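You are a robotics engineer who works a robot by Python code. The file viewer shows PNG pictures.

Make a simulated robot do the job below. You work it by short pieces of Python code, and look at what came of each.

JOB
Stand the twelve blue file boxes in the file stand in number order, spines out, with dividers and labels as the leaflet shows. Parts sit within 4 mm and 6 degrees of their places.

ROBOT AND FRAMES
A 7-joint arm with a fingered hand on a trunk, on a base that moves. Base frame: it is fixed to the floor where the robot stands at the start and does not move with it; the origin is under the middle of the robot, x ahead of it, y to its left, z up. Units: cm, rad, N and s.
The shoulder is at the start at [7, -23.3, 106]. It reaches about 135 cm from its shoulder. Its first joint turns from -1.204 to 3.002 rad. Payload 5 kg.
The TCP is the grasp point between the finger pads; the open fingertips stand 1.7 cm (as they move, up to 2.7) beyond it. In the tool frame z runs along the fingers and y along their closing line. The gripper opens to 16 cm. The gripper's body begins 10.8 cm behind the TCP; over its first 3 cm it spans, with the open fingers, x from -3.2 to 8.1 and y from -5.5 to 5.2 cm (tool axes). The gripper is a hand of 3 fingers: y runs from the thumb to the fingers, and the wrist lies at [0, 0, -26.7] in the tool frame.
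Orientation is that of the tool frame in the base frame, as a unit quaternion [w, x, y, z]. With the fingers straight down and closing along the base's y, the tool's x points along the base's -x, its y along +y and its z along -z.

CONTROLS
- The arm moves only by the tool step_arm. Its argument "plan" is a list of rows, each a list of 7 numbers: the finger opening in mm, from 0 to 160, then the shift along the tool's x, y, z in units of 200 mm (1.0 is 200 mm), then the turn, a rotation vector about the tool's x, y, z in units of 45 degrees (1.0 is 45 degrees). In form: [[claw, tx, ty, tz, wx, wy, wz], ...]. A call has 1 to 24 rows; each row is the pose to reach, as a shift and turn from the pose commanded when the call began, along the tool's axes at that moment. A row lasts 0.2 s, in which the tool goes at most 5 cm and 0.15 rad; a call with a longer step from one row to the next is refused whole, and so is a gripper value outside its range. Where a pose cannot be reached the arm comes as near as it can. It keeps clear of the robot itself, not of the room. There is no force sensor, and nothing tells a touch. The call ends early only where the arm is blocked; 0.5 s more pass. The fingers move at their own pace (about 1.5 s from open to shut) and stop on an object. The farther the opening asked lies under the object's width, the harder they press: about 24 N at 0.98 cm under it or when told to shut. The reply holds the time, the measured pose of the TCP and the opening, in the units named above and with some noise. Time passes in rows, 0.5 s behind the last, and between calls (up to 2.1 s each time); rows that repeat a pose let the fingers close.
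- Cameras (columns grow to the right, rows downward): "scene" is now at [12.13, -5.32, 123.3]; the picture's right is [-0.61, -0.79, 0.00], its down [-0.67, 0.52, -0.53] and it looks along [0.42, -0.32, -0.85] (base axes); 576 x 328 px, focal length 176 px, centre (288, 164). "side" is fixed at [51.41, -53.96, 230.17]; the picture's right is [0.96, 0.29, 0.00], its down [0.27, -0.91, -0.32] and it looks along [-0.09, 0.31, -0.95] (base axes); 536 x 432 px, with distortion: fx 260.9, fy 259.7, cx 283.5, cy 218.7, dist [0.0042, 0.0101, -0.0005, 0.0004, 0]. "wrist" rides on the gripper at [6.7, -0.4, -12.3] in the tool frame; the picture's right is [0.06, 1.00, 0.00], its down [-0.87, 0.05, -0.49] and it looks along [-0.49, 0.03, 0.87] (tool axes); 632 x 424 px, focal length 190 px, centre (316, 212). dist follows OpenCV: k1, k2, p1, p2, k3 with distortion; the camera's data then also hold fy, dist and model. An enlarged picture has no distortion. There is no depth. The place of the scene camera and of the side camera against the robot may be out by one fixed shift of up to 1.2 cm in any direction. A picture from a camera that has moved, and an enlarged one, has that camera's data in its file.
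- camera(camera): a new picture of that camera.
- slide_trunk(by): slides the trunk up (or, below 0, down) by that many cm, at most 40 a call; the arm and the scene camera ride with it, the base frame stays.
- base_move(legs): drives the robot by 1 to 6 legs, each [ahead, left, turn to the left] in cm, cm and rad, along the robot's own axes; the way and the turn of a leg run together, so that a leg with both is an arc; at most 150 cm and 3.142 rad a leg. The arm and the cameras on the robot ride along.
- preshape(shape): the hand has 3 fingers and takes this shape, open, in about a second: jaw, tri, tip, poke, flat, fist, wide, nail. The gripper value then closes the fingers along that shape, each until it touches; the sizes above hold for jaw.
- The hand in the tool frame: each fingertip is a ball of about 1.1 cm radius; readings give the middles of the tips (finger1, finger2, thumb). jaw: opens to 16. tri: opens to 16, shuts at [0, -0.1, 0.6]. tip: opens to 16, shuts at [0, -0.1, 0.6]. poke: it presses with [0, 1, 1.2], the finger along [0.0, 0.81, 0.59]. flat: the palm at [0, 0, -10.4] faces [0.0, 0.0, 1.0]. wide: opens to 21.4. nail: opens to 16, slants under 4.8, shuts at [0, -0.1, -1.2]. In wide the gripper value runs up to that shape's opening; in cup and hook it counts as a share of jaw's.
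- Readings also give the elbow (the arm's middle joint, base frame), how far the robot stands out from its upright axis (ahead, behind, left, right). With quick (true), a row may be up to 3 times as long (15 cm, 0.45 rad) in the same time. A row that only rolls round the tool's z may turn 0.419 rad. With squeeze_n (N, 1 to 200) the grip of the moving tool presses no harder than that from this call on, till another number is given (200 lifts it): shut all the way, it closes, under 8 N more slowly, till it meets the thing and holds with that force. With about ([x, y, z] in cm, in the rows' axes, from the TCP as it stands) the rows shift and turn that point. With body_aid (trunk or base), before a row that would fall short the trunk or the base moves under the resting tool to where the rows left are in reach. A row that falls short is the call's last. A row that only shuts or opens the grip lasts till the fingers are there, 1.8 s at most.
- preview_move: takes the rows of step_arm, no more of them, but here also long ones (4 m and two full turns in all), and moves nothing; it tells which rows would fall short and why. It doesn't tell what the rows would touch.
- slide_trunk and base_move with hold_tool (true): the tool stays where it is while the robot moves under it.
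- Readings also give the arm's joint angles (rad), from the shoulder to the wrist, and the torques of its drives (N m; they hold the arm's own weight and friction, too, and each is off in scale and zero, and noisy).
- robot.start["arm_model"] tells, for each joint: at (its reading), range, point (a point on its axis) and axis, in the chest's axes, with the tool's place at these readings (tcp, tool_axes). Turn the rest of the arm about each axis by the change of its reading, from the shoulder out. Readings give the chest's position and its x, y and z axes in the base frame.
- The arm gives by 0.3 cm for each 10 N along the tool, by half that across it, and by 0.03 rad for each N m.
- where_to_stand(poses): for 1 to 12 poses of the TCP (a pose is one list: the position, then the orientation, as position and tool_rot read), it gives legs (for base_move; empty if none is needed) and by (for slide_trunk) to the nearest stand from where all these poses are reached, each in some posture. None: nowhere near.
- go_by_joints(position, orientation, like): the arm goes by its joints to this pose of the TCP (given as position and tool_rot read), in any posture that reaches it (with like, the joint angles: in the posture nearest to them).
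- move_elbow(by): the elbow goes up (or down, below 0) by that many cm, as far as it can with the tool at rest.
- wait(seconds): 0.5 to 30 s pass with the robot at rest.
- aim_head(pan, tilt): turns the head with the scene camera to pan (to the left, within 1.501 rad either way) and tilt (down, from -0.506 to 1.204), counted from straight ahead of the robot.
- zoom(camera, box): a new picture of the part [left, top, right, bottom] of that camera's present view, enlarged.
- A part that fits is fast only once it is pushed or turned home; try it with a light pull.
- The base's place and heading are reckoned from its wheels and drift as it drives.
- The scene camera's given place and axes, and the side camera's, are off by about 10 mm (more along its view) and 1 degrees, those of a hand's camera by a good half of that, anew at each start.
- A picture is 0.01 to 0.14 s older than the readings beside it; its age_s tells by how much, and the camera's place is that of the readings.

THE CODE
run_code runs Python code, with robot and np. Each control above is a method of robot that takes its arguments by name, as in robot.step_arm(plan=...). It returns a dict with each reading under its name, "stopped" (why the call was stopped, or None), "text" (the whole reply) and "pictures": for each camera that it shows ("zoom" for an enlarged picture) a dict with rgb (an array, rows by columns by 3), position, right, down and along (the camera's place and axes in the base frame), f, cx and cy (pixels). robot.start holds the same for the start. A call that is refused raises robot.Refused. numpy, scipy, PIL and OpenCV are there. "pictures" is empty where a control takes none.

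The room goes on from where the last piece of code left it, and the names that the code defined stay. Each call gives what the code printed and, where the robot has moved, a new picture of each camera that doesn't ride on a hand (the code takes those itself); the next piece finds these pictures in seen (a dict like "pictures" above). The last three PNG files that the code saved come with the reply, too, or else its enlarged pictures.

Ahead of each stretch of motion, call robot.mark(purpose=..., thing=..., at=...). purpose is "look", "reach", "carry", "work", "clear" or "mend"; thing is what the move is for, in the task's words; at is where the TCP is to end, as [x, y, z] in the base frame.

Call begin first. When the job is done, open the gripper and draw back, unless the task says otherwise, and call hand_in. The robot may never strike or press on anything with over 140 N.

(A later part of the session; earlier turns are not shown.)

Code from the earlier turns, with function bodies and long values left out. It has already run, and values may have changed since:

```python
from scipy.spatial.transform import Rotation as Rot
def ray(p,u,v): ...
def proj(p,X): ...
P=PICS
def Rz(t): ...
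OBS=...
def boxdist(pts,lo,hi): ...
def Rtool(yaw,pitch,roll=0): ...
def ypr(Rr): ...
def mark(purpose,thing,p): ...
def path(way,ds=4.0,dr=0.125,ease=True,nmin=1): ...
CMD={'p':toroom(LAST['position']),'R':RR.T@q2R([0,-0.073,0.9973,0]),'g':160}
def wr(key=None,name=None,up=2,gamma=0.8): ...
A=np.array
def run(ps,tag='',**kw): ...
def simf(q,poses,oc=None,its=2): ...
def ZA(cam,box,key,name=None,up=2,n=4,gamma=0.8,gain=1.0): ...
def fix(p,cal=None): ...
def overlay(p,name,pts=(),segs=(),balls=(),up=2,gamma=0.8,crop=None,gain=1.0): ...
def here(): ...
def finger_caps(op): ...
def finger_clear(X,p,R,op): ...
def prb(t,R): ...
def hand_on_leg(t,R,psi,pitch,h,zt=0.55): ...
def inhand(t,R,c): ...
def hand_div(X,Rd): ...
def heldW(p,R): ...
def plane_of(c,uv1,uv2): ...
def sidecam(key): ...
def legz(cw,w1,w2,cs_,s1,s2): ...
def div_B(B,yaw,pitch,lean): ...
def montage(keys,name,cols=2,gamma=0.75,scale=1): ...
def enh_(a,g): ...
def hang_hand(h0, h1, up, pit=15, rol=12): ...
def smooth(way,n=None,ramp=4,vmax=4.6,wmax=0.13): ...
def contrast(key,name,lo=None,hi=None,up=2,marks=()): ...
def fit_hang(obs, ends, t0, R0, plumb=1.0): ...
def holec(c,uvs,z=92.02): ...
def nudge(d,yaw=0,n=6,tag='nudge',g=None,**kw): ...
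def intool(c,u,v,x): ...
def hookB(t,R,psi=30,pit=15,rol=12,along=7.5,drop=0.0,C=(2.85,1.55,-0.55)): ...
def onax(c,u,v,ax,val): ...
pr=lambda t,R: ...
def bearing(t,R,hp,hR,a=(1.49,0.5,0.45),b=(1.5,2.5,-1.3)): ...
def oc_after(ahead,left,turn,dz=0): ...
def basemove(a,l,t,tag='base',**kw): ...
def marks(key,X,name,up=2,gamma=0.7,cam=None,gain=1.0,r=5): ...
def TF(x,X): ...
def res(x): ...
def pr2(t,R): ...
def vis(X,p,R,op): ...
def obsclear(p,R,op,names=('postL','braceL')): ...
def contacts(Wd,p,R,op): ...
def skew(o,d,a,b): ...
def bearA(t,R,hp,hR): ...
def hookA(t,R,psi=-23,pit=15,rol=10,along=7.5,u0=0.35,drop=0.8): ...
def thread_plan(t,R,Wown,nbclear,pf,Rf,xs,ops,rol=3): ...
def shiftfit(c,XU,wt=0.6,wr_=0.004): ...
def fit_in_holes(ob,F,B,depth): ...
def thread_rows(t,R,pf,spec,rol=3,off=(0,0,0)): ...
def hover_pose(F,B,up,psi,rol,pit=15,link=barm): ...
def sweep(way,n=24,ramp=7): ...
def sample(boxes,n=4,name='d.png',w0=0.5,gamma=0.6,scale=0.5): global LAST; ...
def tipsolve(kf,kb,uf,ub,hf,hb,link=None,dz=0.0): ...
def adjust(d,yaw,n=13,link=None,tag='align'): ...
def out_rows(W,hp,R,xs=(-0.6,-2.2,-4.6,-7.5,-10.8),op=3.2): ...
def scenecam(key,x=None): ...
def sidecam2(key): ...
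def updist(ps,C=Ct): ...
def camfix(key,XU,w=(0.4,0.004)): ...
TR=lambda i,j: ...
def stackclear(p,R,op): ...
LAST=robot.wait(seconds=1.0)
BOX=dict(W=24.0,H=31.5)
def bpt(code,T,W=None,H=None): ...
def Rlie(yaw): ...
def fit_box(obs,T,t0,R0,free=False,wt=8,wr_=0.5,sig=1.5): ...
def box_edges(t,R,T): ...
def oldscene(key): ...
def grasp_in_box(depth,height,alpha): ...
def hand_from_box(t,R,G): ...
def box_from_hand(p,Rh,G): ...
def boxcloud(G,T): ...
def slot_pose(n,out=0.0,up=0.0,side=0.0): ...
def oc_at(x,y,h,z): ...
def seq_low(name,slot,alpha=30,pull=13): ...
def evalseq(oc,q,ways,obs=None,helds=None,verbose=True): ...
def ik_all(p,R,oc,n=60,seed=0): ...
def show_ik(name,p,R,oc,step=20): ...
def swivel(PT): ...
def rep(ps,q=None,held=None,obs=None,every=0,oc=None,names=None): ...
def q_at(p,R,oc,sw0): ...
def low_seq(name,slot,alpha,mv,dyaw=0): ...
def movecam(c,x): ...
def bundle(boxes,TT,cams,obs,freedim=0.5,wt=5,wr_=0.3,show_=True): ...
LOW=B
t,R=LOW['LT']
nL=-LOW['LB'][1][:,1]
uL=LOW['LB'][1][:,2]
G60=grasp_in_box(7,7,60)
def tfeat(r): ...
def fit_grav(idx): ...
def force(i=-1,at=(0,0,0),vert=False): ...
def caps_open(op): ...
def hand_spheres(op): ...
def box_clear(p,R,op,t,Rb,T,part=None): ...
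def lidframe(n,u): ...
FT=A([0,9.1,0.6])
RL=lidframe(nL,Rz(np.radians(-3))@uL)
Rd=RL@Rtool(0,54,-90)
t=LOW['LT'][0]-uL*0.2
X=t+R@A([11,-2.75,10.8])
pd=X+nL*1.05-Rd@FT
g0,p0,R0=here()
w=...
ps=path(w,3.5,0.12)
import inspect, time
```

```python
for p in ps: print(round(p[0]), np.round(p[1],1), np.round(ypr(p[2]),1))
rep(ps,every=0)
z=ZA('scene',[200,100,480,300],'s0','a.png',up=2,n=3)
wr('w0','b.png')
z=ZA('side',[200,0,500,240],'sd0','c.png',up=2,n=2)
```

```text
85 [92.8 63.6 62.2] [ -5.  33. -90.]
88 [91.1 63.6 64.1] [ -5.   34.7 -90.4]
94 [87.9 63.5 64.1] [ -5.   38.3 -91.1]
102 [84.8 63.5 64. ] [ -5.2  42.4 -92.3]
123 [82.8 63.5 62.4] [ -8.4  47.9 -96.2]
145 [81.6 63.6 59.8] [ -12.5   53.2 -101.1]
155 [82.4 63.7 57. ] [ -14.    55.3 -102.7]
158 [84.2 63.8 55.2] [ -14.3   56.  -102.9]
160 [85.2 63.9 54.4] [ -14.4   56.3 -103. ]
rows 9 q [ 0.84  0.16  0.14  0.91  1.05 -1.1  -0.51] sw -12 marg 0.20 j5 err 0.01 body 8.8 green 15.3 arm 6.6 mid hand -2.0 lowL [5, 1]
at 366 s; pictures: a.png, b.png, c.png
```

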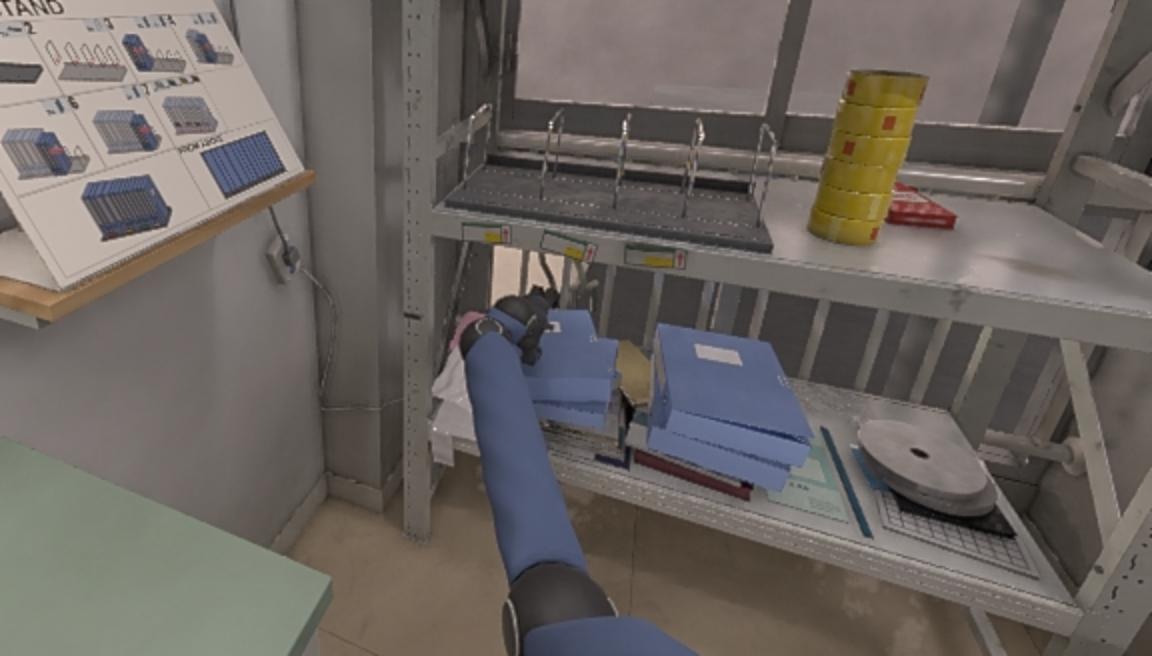

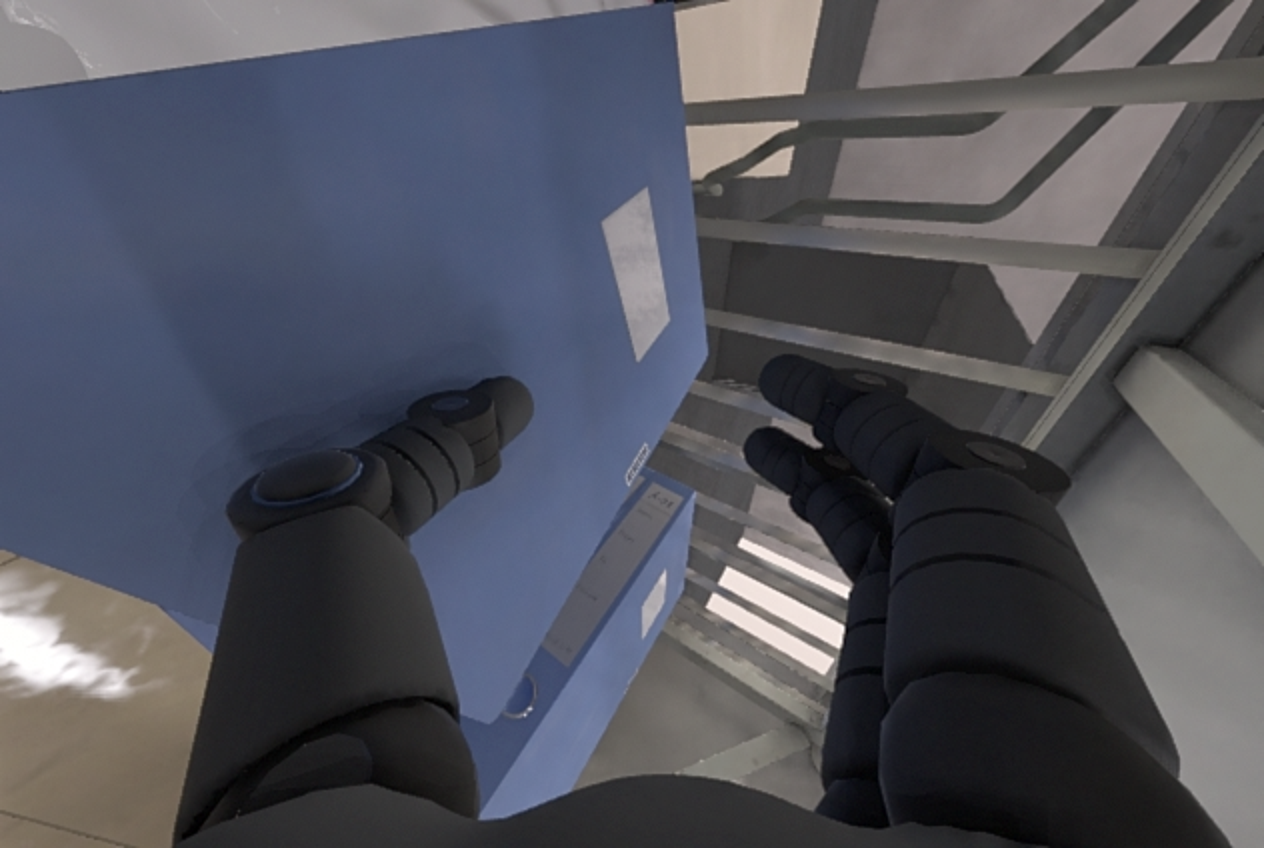

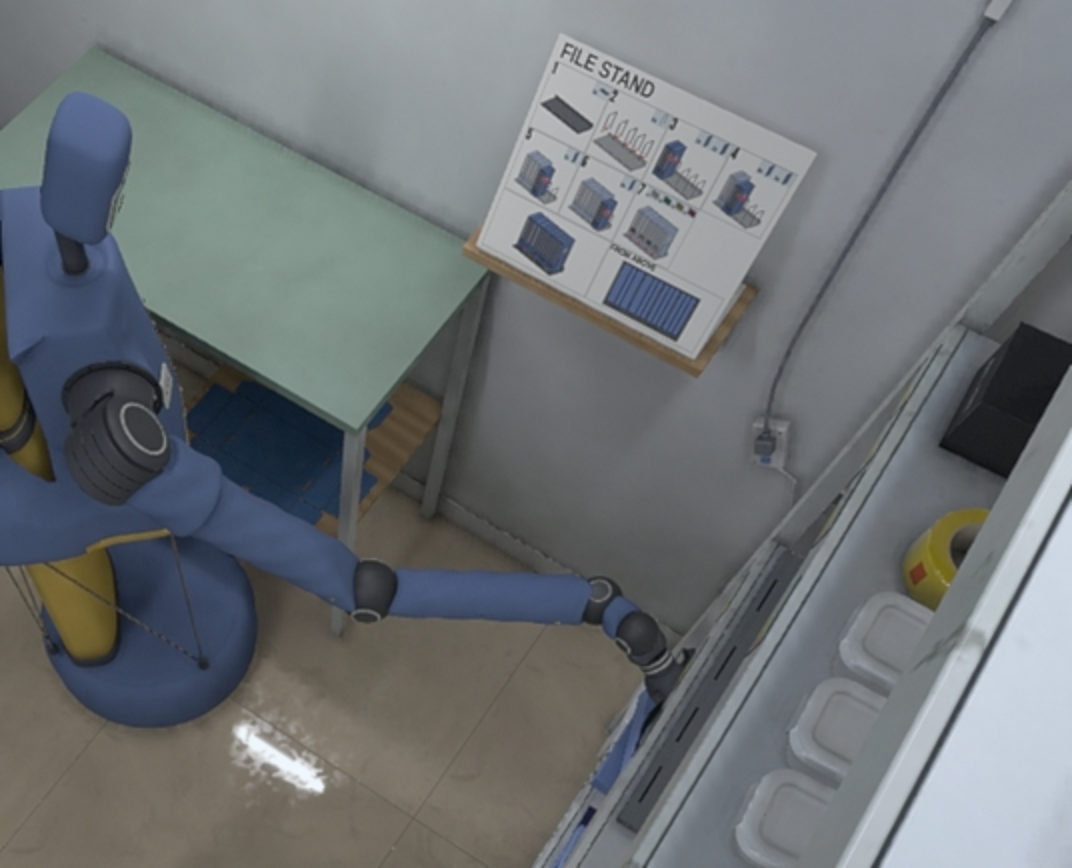

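```python
print([box_clear(p[1],p[2],p[0]/10,t,R,5.5) for p in ps])
print([box_clear(p[1],p[2],p[0]/10,*LOW['LB'],3.5) for p in ps])
mark('mend','file box 01',pd)
run(ps,'to pad drag')
wr(); wr('w1','b.png')
z=ZA('scene',[292,185,362,240],'s1','a.png',up=2,n=3)
print(force(-1,FT))
```

```text
[0.48, 2.25, 1.93, 1.72, 2.94, 5.2, 4.51, 2.85, 2.12]
[6.14, 7.89, 7.56, 7.21, 6.25, 6.09, 4.87, 3.21, 2.29]
to pad drag t 368.3 stop None room [85.33 63.67 54.38] ypr [ -15.19   56.09 -103.36] open 15.93 q [ 0.83  0.16  0.13  0.93  1.08 -1.1  -0.54] el [26. 50. 72.] zc 105.87
   model [ 0.84  0.16  0.14  0.91  1.05 -1.1  -0.51]
(array([ 0.3, -0. ,  0.4]), array([2.1, 0.7, 1.3]), array([-0.8, -0.3, -0.2, -0.2, -0. , -0.1,  0. ]))
at 368 s; pictures: scene, side, b.png, a.png
```

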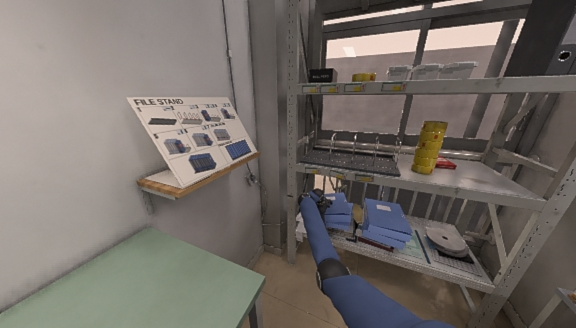

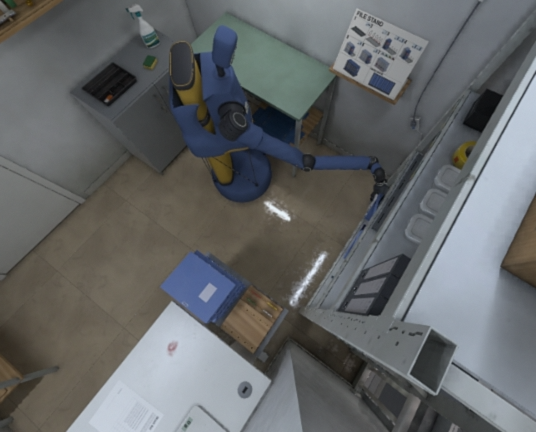

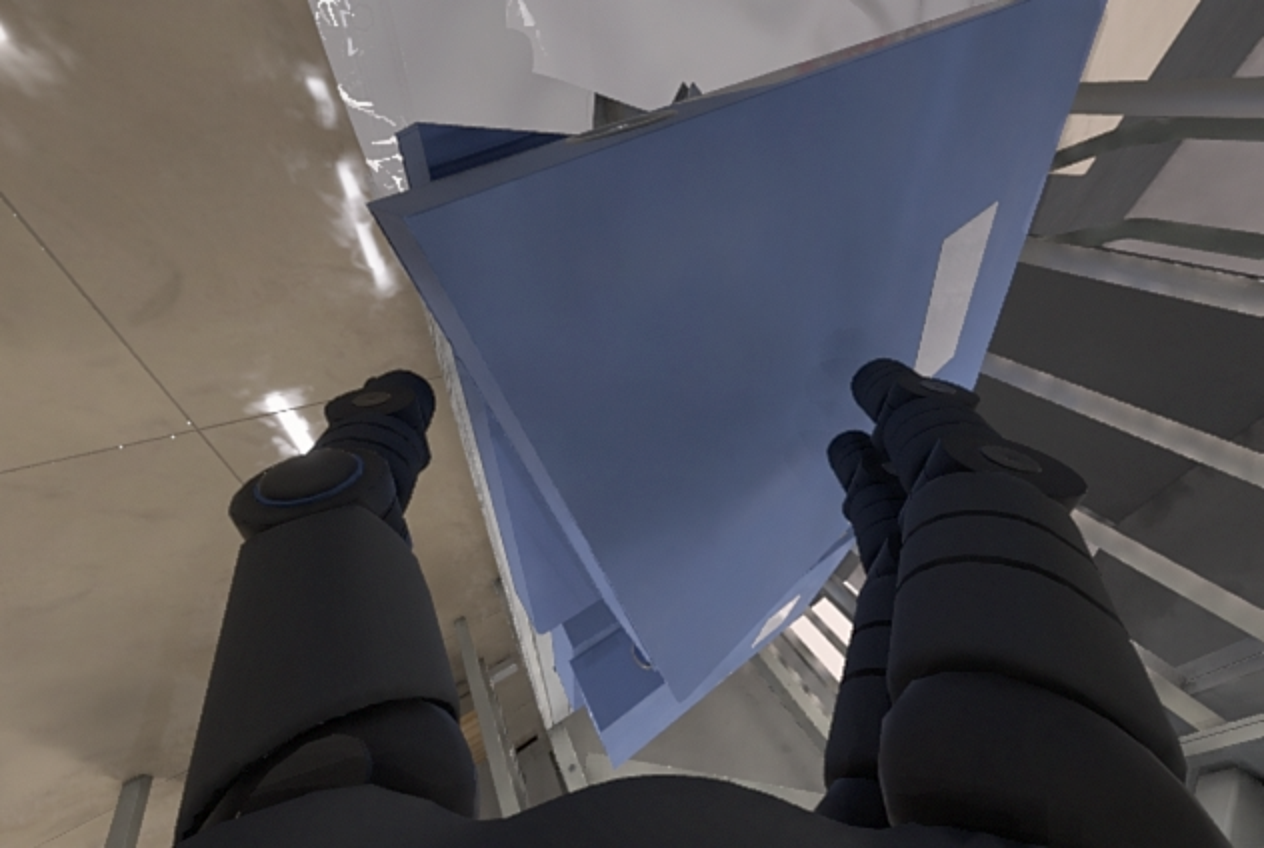

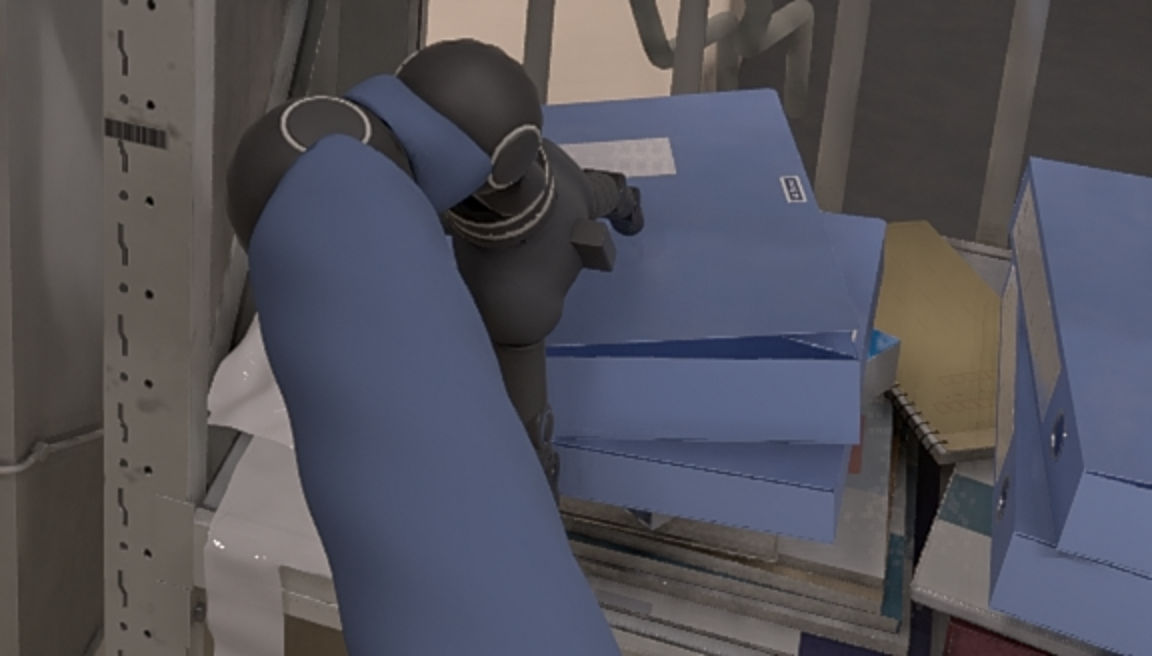

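```python
mark('work','file box 01',pd-nL*1.0-uL*3)
w=[here(),(160,pd-nL*1.0,Rd)]
ps=path(w,ds=1.2)+[(160,pd-nL*1.0-uL*s,Rd) for s in (0.5,1.3,2.2,3.0)]
run(ps,'pad drag')
wr(); wr('w2','b.png')
z=ZA('scene',[292,185,362,240],'s2','a.png',up=2,n=3)
print(force(-1,FT)); print({k:LAST[k] for k in LAST if 'finger' in k or 'thumb' in k or 'tip' in k})
```

```text
pad drag t 370.4 stop None room [82.32 63.53 52.02] ypr [ -14.05   55.04 -102.5 ] open 15.96 q [ 0.76  0.13  0.13  1.02  1.1  -1.08 -0.55] el [23. 49. 68.] zc 105.88
   model [ 0.76  0.13  0.14  1.    1.09 -1.1  -0.55]
(array([4.5, 1.1, 9. ]), array([2.2, 0.7, 1.3]), array([-10.5,  -3.9,   1.7,  -6.3,   1.2,  -2.4,   0. ]))
{'fingertips': [[1.47, 9.36, 0.47], [-1.4, 9.3, 0.48], [-0.08, -9.24, 0.48]]}
at 370 s; pictures: scene, side, b.png, a.png
```

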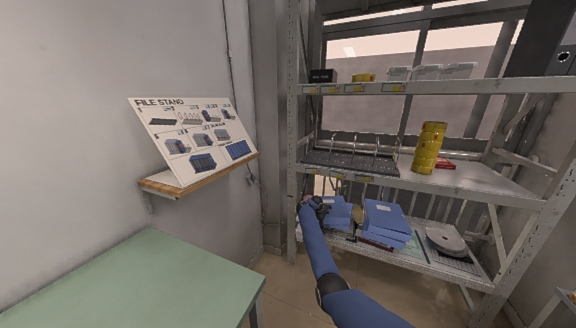

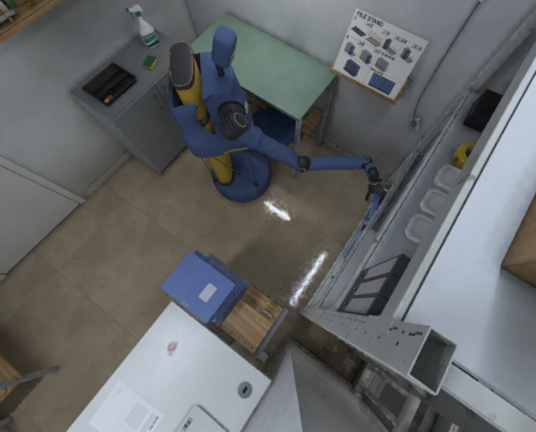

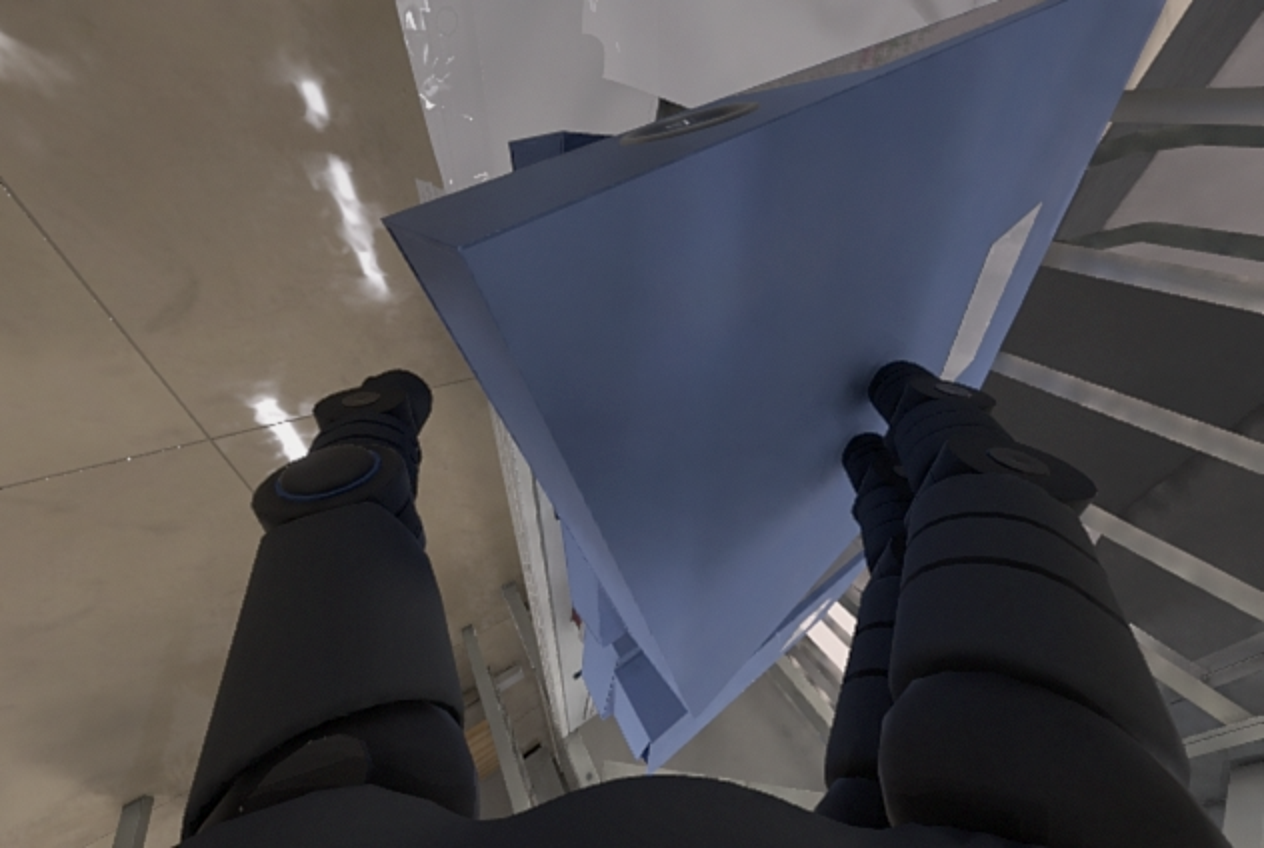

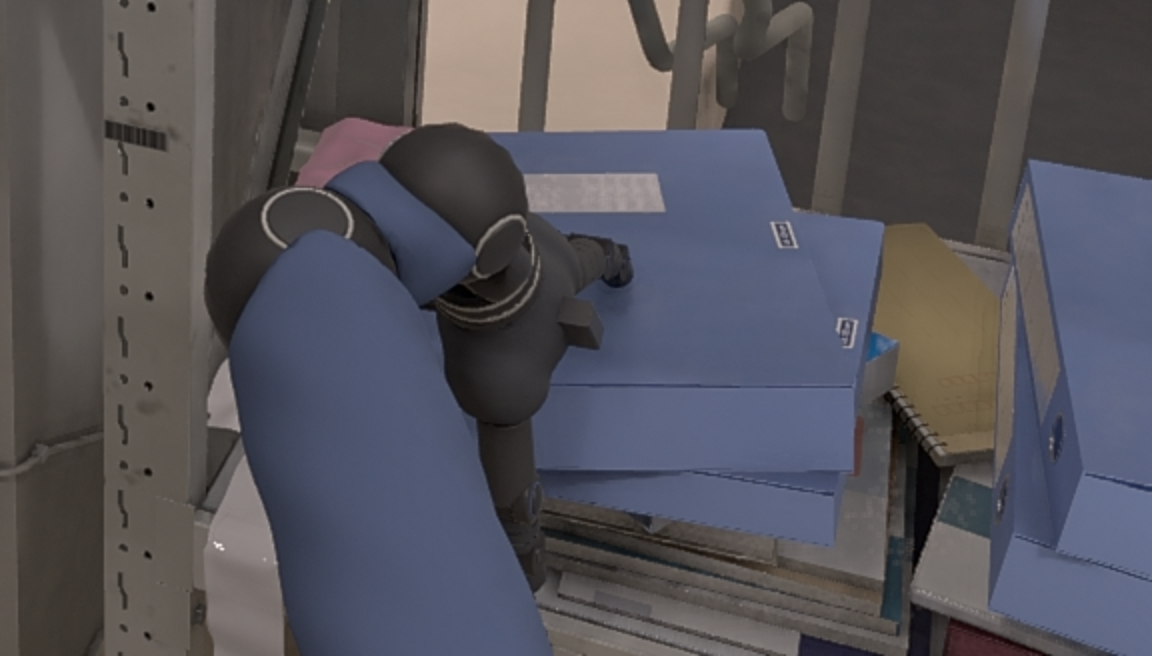

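```python
print(pd+Rd@A(FT)-uL*10)
mark('work','file box 01',pd-nL*1.0-uL*10)
ps=path([here(),(160,pd-nL*1.0-uL*10,Rd)],ds=1.6)
rep(ps)
run(ps,'pad drag')
wr(); wr('w3','b.png')
z=ZA('scene',[292,185,362,240],'s3','a.png',up=2,n=3)
print(force(-1,FT))
```

```text
[83.02 63.84 57.22]
rows 6 q [ 0.67  0.13  0.03  1.18  1.34 -1.18 -0.7 ] sw -5 marg 0.13 j5 err 0.00 body 8.1 green 15.3 arm 11.4 mid hand -2.0 lowL [0, 0]
pad drag t 372.1 stop None room [75.   63.67 52.37] ypr [ -13.67   54.63 -102.62] open 15.95 q [ 0.65  0.13  0.03  1.22  1.33 -1.16 -0.7 ] el [20. 47. 64.] zc 106.05
   model [ 0.67  0.13  0.03  1.18  1.34 -1.18 -0.7 ]
(array([-2.7,  4.2, 12.5]), array([2.1, 0.7, 1.3]), array([-10.6,   1. ,   4.8,  -8.2,   1.7,  -1.5,   0.2]))
at 372 s; pictures: scene, side, b.png, a.png
```

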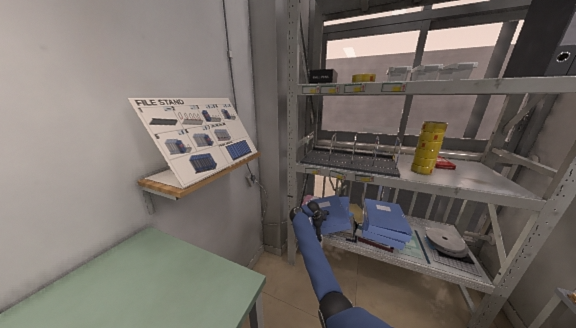

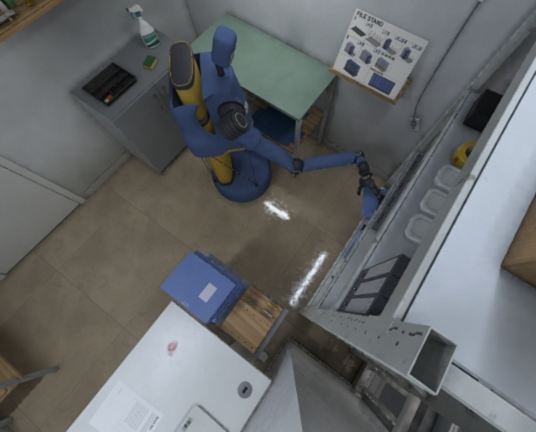

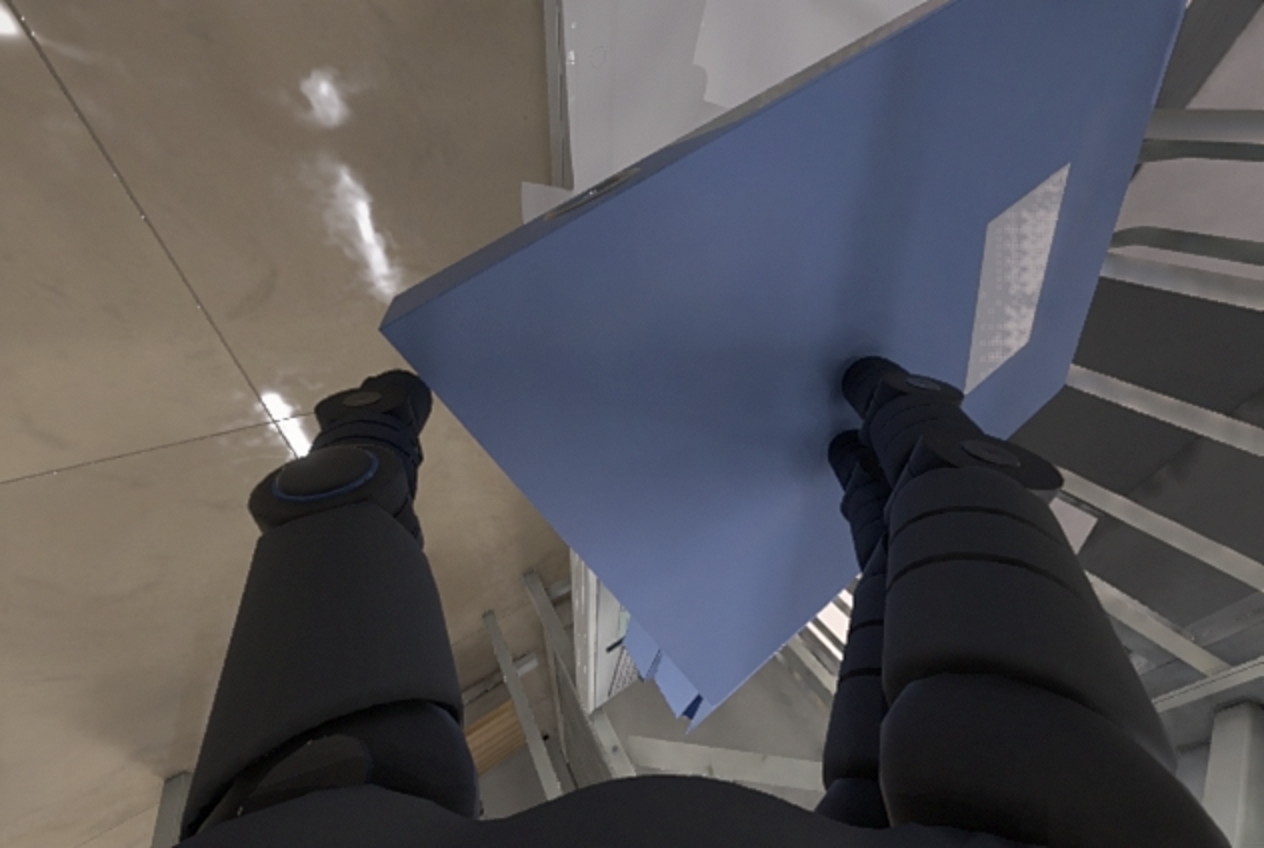

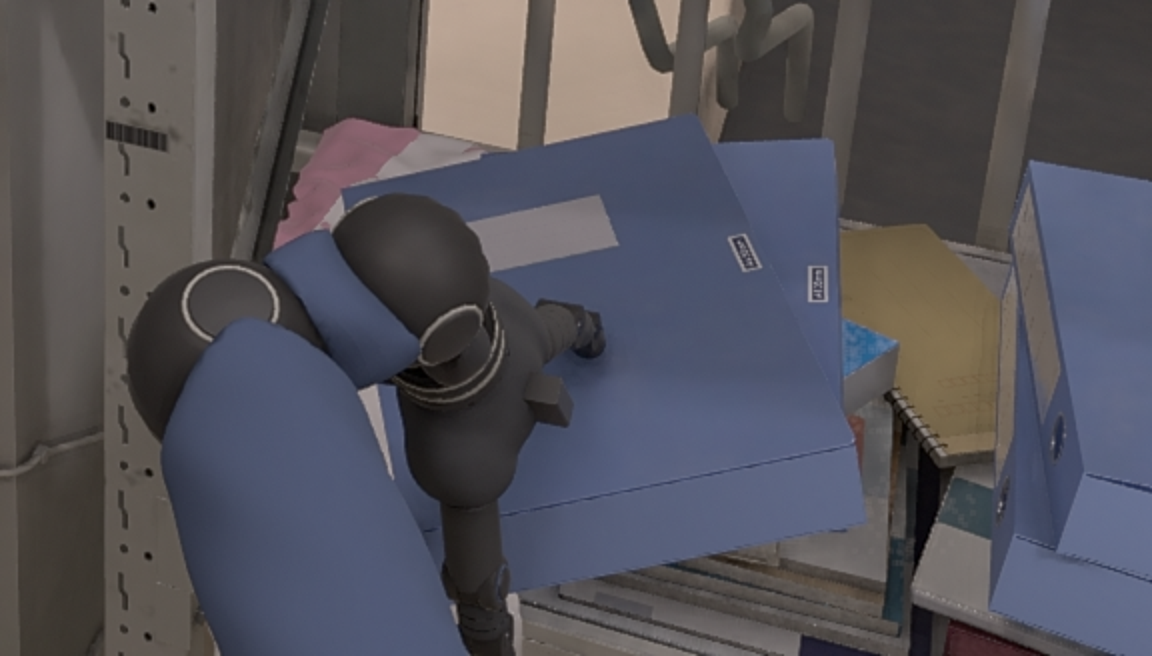

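```python
cs=scenecam('s3'); cw=fix(P['w3'])
obs=[(cs,'oct',695,115),(cs,'sct',342,188),(cs,'ocd',855,443),(cs,'obd',864,524),(cw,'scd',380,329),(cw,'sbd',396,297),(cw,'oct',1065,383),(cw,'ocd',706,706)]
t1,R1=fit_box(obs,5.5,t-uL*10,R)
print('centre',t1+R1@A([12,0,15.9]))
print('LB corner before',proj(cs,LOW['LB'][0]+LOW['LB'][1]@bpt('oct',3.5))[0]*2, LOW['LB'][0]+LOW['LB'][1]@bpt('oct',3.5))
for e in (108,110,112,114): print(e,onax(cs,833/2,140/2,0,e))
```

```text
t [68.33 67.82 49.7 ] len yaw 24.5 len slope 1.8 width slope 14.4 dims [-0.  0. -0.] res 4.2
centre [87.52 63.79 53.2 ]
LB corner before [882.72 218.32] [112.83  48.12  50.57]
108 [108.    51.68  58.46]
110 [110.    51.79  57.32]
112 [112.    51.89  56.19]
114 [114.    52.    55.06]
at 372 s; pictures: none, as the robot has not moved
```

```python
def lie(yaw,n):
    u=A([np.cos(np.radians(yaw)),np.sin(np.radians(yaw)),0.]); u[2]=-(u[:2]@n[:2])/n[2]; u/=np.linalg.norm(u)
    return np.c_[np.cross(-n,u),-n,u]
Rs_=lie(24,nL); c0=t+R@A([12,0,15.9]); c1=A([88.3,63.3,0]); c1[2]=c0[2]-((c1-c0)[:2]@nL[:2])/nL[2]; ts_=c1-Rs_@A([12,0,15.9])
print(ts_, np.linalg.det(Rs_))
pg,Rg=hand_from_box(ts_,Rs_,G60); print('grip',pg,ypr(Rg))
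pre=pg-Rg[:,2]*13
g0,p0,R0=here()
ps=[(160,p0+A([0,0,s]),R0) for s in (0.5,1.1,1.8,2.8)]
w=[ps[-1],(150,p0+A([-4,0,5.5]),Rtool(-12,48,-100)),(110,p0+A([-11,1,4]),Rtool(-8,25,-97)),(90,pre,Rg)]
ps+=path(w,ds=3,dr=0.12,ease=(False,True))
rep(ps,every=3)
print([box_clear(p[1],p[2],p[0]/10,t1,R1,5.5) for p in ps])
print([box_clear(p[1],p[2],p[0]/10,ts_,Rs_,5.5) for p in ps])
ps2=path([ps[-1],(85,pg,Rg)],ds=2); rep(ps2,q=simf(LAST['joint angles'],ps)[0][-1])
```

```text
[68.89 67.75 53.78] 1.0000000000000002
grip [78.15 64.23 53.65] [ -5.91   2.73 -97.29]
rows 14 q [ 0.24 -0.12  0.1   1.5   0.79 -0.06 -0.33] sw -13 marg 0.03 j5 err 0.30 body -1.2 green 1.6 arm 1.6 gleg hand -0.1 lowL [0, 0]
    [75. 64. 52.] [ -14.   56. -103.] [ 0.67  0.13  0.03  1.18  1.35 -1.18 -0.71] [21. 47. 65.] -5
    [75. 64. 55.] [ -14.   56. -103.] [ 0.7   0.14  0.    1.19  1.43 -1.21 -0.78] [22. 47. 66.] -3
    [68. 64. 57.] [-10.  41. -99.] [ 0.55 -0.2   0.32  1.55  1.18 -0.71 -0.91] [ 5. 56. 61.] -27
    [64. 65. 56.] [ -8.  22. -97.] [ 0.32 -0.2   0.18  1.64  0.93 -0.44 -0.59] [-4. 49. 55.] -20
    [65. 65. 54.] [ -6.   5. -97.] [ 0.24 -0.13  0.11  1.53  0.8  -0.11 -0.36] [-4. 43. 53.] -13
[0.03, 0.61, 1.29, 1.43, 2.67, 4.04, 5.25, 6.37, 6.82, 6.22, 5.41, 4.41, 3.4, 2.8]
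[-0.57, 0.02, 0.71, 1.71, 2.95, 4.28, 4.76, 4.33, 4.11, 4.06, 3.97, 3.72, 3.34, 3.06]
rows 8 q [ 0.4  -0.01  0.18  1.24  0.7  -0.05 -0.23] sw -9 marg 0.29 j2 err 0.00 body 0.4 green 5.8 arm 5.8 gleg hand -1.3 lowL [7, 0]
at 372 s; pictures: none, as the robot has not moved
```

```python
ps=[(160,p0+A([0,0,s]),R0) for s in (0.5,1.1,1.8,2.6)]
mid=(135,A([73.3,64.4,55.6]),Rtool(-9,33,-99))
w=[ps[-1],(155,p0+A([-1.2,0.2,3.6]),Rtool(-12.5,49,-101.5)),mid]
ps+=path(w,ds=3,dr=0.12,ease=(False,True))
q1=rep(ps,every=2)
print([box_clear(p[1],p[2],p[0]/10,t1,R1,5.5) for p in ps])
print([box_clear(p[1],p[2],p[0]/10,ts_,Rs_,5.5) for p in ps])
ps2=path([mid,(105,pg-Rg[:,2]*3.5+A([0,0,0.6]),Rtool(-7,14,-98)),(85,pg,Rg)],ds=2); rep(ps2,q=q1,every=2)
print([box_clear(p[1],p[2],p[0]/10,ts_,Rs_,5.5) for p in ps2])
print([box_clear(p[1],p[2],p[0]/10,*LOW['LB'],3.5) for p in ps2])
print(OBS['gleg'],OBS['gshelf'])
```

```text
rows 9 q [ 0.47  0.12 -0.06  1.43  1.12 -0.86 -0.43] sw 2 marg 0.04 j5 err 0.01 body 6.3 green 15.3 arm 15.3 gleg hand -0.1 lowL [0, 0]
    [75. 64. 52.] [ -14.   56. -103.] [ 0.67  0.13  0.03  1.18  1.35 -1.18 -0.71] [21. 47. 65.] -5
    [75. 64. 54.] [ -14.   56. -103.] [ 0.68  0.14  0.01  1.18  1.39 -1.2  -0.75] [21. 47. 65.] -4
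    [74. 64. 55.] [ -13.   51. -102.] [ 0.63  0.13 -0.02  1.28  1.39 -1.14 -0.72] [20. 46. 63.] -1
    [73. 64. 56.] [ -10.   40. -100.] [ 0.52  0.12 -0.04  1.4   1.21 -0.97 -0.53] [15. 43. 59.] 0
    [73. 64. 56.] [ -9.  33. -99.] [ 0.47  0.12 -0.06  1.43  1.12 -0.86 -0.43] [14. 42. 58.] 2
[0.03, 0.61, 1.29, 1.43, 1.71, 1.26, 0.61, 0.01, -0.32]
[-0.57, 0.02, 0.71, 1.51, 2.48, 2.25, 1.95, 1.7, 1.58]
rows 6 q [ 0.4   0.19 -0.16  1.2   0.92 -0.24  0.01] sw 11 marg 0.39 j5 err 0.02 body 6.2 green 15.1 arm 15.1 gleg hand -1.3 lowL [5, 0]
    [73. 64. 55.] [ -9.  30. -99.] [ 0.44  0.12 -0.07  1.43  1.08 -0.79 -0.37] [13. 41. 57.] 3
    [74. 65. 55.] [ -7.  16. -98.] [ 0.38  0.15 -0.13  1.38  0.98 -0.52 -0.18] [11. 37. 56.] 7
    [77. 64. 54.] [ -6.   5. -97.] [ 0.39  0.18 -0.16  1.24  0.93 -0.28 -0.02] [13. 36. 56.] 10
[1.56, 1.47, 1.7, 1.76, 1.1, 0.48]
[10.02, 8.52, 6.83, 4.57, 2.57, 1.61]
([3, 66.5, 0], [8.3, 72.2, 84]) ([-112, 66, 0], [8.3, 126, 30])
at 372 s; pictures: none, as the robot has not moved
```

```python
ps=[(160,p0+A([0,0,s]),R0) for s in (0.5,1.1,1.8,2.6)]
mid=(140,A([72.2,64.4,55.8]),Rtool(-9,34,-99))
w=[ps[-1],(158,p0+A([-1.5,0.2,3.6]),Rtool(-12.5,49,-101.5)),mid]
ps+=path(w,ds=3,dr=0.12,ease=(False,True))
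q1=rep(ps); print([box_clear(p[1],p[2],p[0]/10,t1,R1,5.5) for p in ps])
mark('reach','file box 01',pg)
run(ps,'ease off')
wr(); wr('w4','b.png')
z=ZA('scene',[292,185,362,240],'s4','a.png',up=2,n=3)
```

```text
rows 9 q [ 0.46  0.12 -0.07  1.45  1.16 -0.88 -0.46] sw 2 marg 0.04 j5 err 0.01 body 6.2 green 14.9 arm 14.9 gleg hand -0.1 lowL [0, 0]
[0.03, 0.61, 1.29, 1.43, 1.96, 1.91, 1.61, 1.2, 0.91]
ease off t 374.4 stop None room [72.13 64.37 55.79] ypr [ -9.3   34.06 -99.25] open 14.35 q [ 0.46  0.13 -0.09  1.46  1.18 -0.9  -0.46] el [14. 41. 57.] zc 105.99
   model [ 0.46  0.12 -0.07  1.45  1.16 -0.88 -0.46]
at 374 s; pictures: scene, side, b.png, a.png
```

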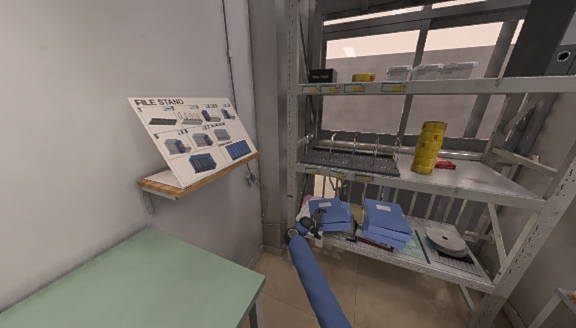

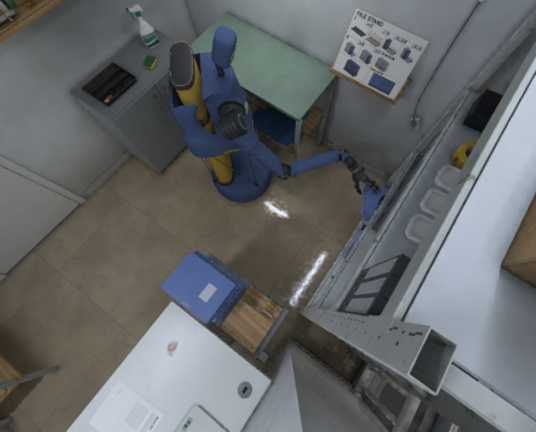

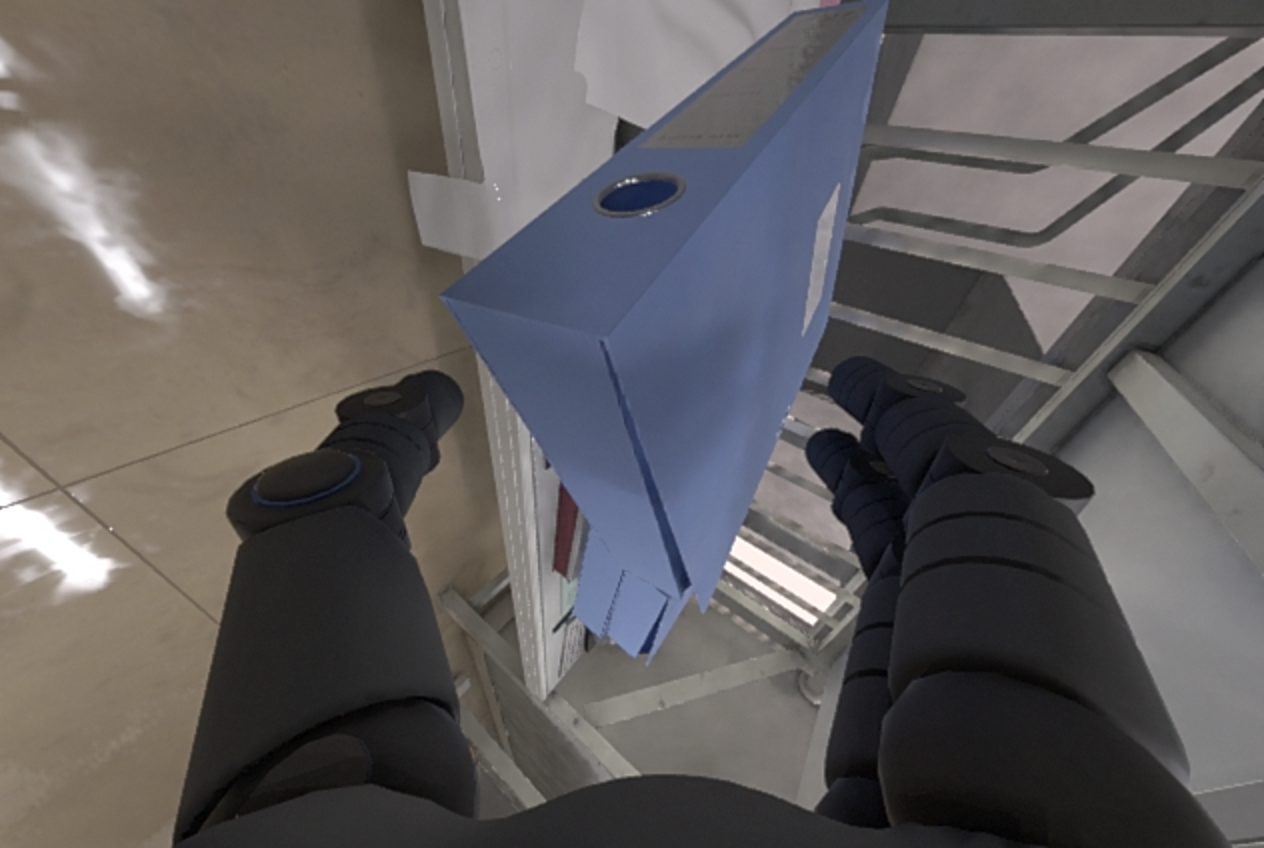

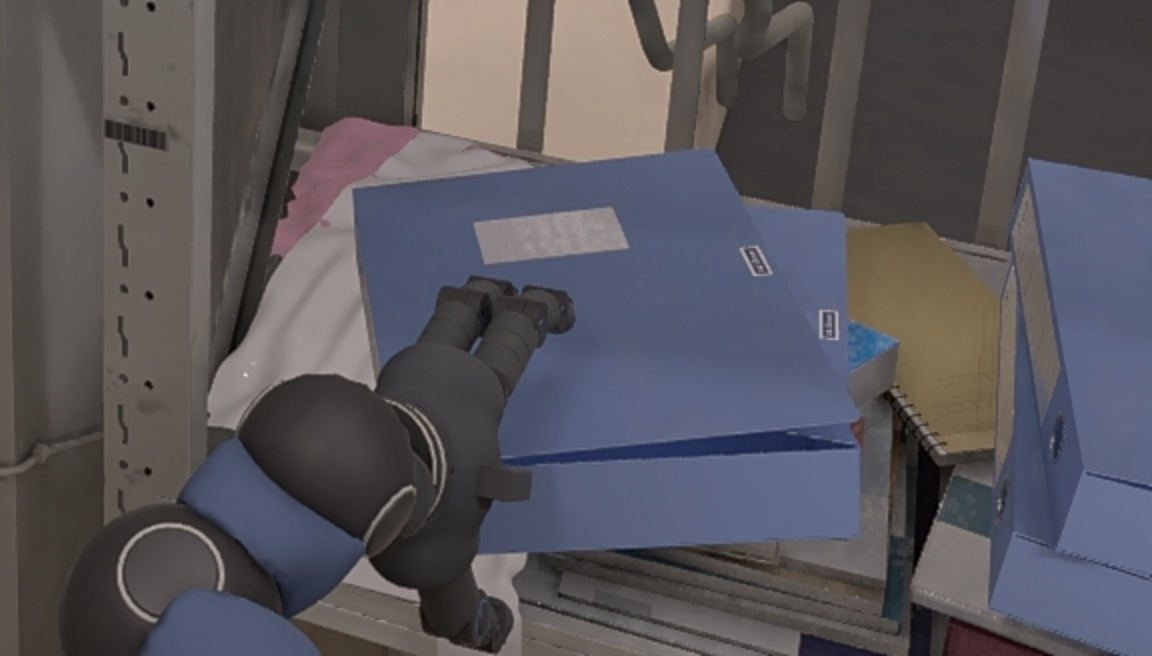

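```python
cs=scenecam('s4'); cw=fix(P['w4'])
obs=[(cs,'sct',353,189),(cs,'ocd',858,449),(cs,'obd',859,537),(cw,'scd',606,339),(cw,'sbd',441,295),(cw,'ocd',692,587),(cw,'sbt',795,12)]
t1,R1=fit_box(obs,5.5,ts_,Rs_)
print('centre',t1+R1@A([12,0,15.9]))
overlay(cw,'b.png',segs=box_edges(t1,R1,5.5))
pg,Rg=hand_from_box(t1,R1,G60); print('grip',pg,ypr(Rg))
ps2=path([here(),(110,pg-Rg[:,2]*3.5+A([0,0,0.8]),Rtool(ypr(Rg)[0]-1,14,-98)),(90,pg,Rg)],ds=2); rep(ps2,every=2)
print([box_clear(p[1],p[2],p[0]/10,t1,R1,5.5) for p in ps2])
print([box_clear(p[1],p[2],p[0]/10,*LOW['LB'],3.5) for p in ps2])
```

```text
t [68.55 68.63 53.53] len yaw 22.6 len slope -5.8 width slope 3.8 dims [ 0. -0.  0.] res 8.6
centre [87.83 63.67 52.71]
grip [77.7  64.87 53.29] [ -7.41   3.14 -96.27]
rows 6 q [ 0.42  0.19 -0.2   1.17  0.97 -0.26  0.04] sw 12 marg 0.34 j5 err 0.02 body 6.4 green 14.9 arm 14.9 gleg hand -0.9 lowL [5, 0]
    [72. 65. 56.] [ -9.  30. -99.] [ 0.44  0.13 -0.1   1.45  1.13 -0.83 -0.39] [13. 40. 57.] 4
    [74. 65. 54.] [ -8.  16. -98.] [ 0.4   0.16 -0.16  1.36  1.03 -0.54 -0.18] [12. 38. 56.] 8
    [77. 65. 53.] [ -8.   5. -97.] [ 0.41  0.18 -0.2   1.21  0.98 -0.3   0.01] [13. 37. 57.] 11
[1.78, 1.6, 1.64, 1.77, 1.12, 0.5]
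[11.07, 9.58, 7.56, 5.11, 3.07, 2.09]
at 374 s; pictures: b.png
```

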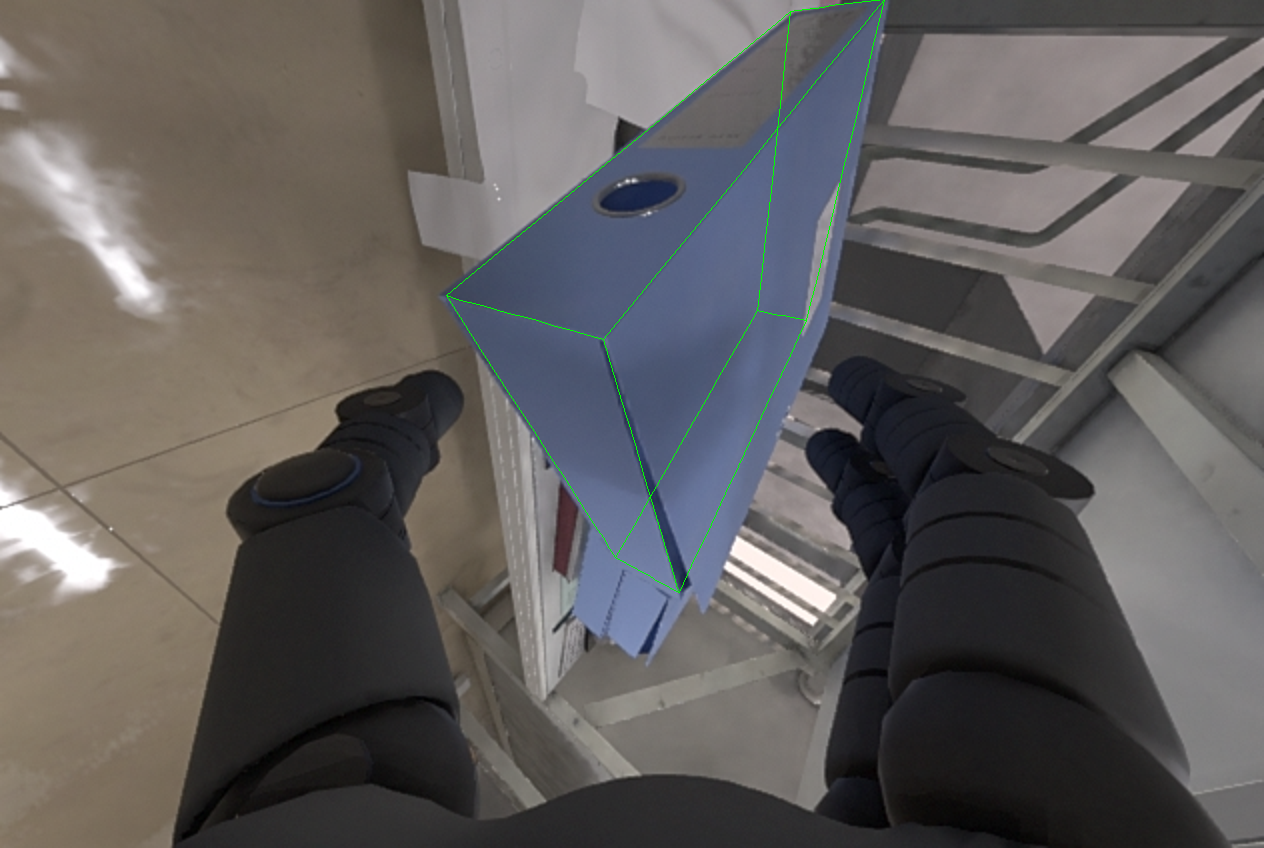

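```python
tb,Rb=LOW['LB']
def onplane(c,u,v,X0,n):
    o=A(c['position']); d=ray(c,u/2,v/2); d=d[-1] if isinstance(d,tuple) else d
    return o+d*((X0-o)@n)/(d@n)
X0=tb+Rb@bpt('oct',3.5); c2=scenecam('s2')
a0=onplane(c2,883,222,X0,nL); b0=onplane(c2,847,332,X0,nL); a1=onplane(cs,844,212,X0,nL); b1=onplane(cs,828,325,X0,nL)
print(a0,b0,a1,b1)
d0=a0-b0; d1=a1-b1; th=np.arctan2(d1[1],d1[0])-np.arctan2(d0[1],d0[0]); print(np.degrees(th))
Rb2=Rot.from_rotvec(nL*th).as_matrix()@Rb; tb2=(a1+b1)/2+Rot.from_rotvec(nL*th).as_matrix()@(tb-(a0+b0)/2); print(tb2, tb2+Rb2@bpt('ocd',3.5))
print([box_clear(p[1],p[2],p[0]/10,tb2,Rb2,3.5) for p in ps2])
```

```text
[112.17  48.02  50.62] [97.36 48.79 51.42] [112.84  50.57  50.27] [97.78 49.94 51.26]
5.374798004465779
[79.59 71.83 47.92] [81.73 48.29 52.43]
[10.41, 8.63, 6.6, 4.17, 2.15, 1.19]
at 374 s; pictures: none, as the robot has not moved
```

```python
LOW['LB']=(tb2,Rb2)
ps=path([here(),(105,pg-Rg[:,2]*3.5+A([0,0,0.8]),Rtool(ypr(Rg)[0]-1,14,-98)),(75,pg,Rg)],ds=2)
print([box_clear(p[1],p[2],p[0]/10,t1,R1,5.5) for p in ps])
ps+=[(0,pg,Rg)]
mark('reach','file box 01',pg)
run(ps,'pinch 01')
print(LAST['fingertips'])
wr(); wr('w5','b.png')
z=ZA('scene',[292,185,362,240],'s5','a.png',up=2,n=3)
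print(force(-1))
```

```text
[1.74, 1.49, 1.48, 1.48, 1.03, 0.41]
pinch 01 t 381.1 stop None room [77.89 64.75 53.34] ypr [ -7.38   3.48 -96.25] open 6.88 q [ 0.42  0.2  -0.21  1.19  0.98 -0.27  0.04] el [14. 37. 57.] zc 106.01
   model [ 0.42  0.19 -0.2   1.17  0.97 -0.26  0.04]
[[1.51, 4.05, 0.56], [-1.5, 4.07, 0.66], [0.05, -5.09, 0.53]]
(array([-0.6,  0.1,  0.1]), array([2.3, 0.7, 0.8]), array([ 0.9,  0. ,  0.2,  0.2,  0.1, -0.1, -0.1]))
at 382 s; pictures: scene, side, b.png, a.png
```

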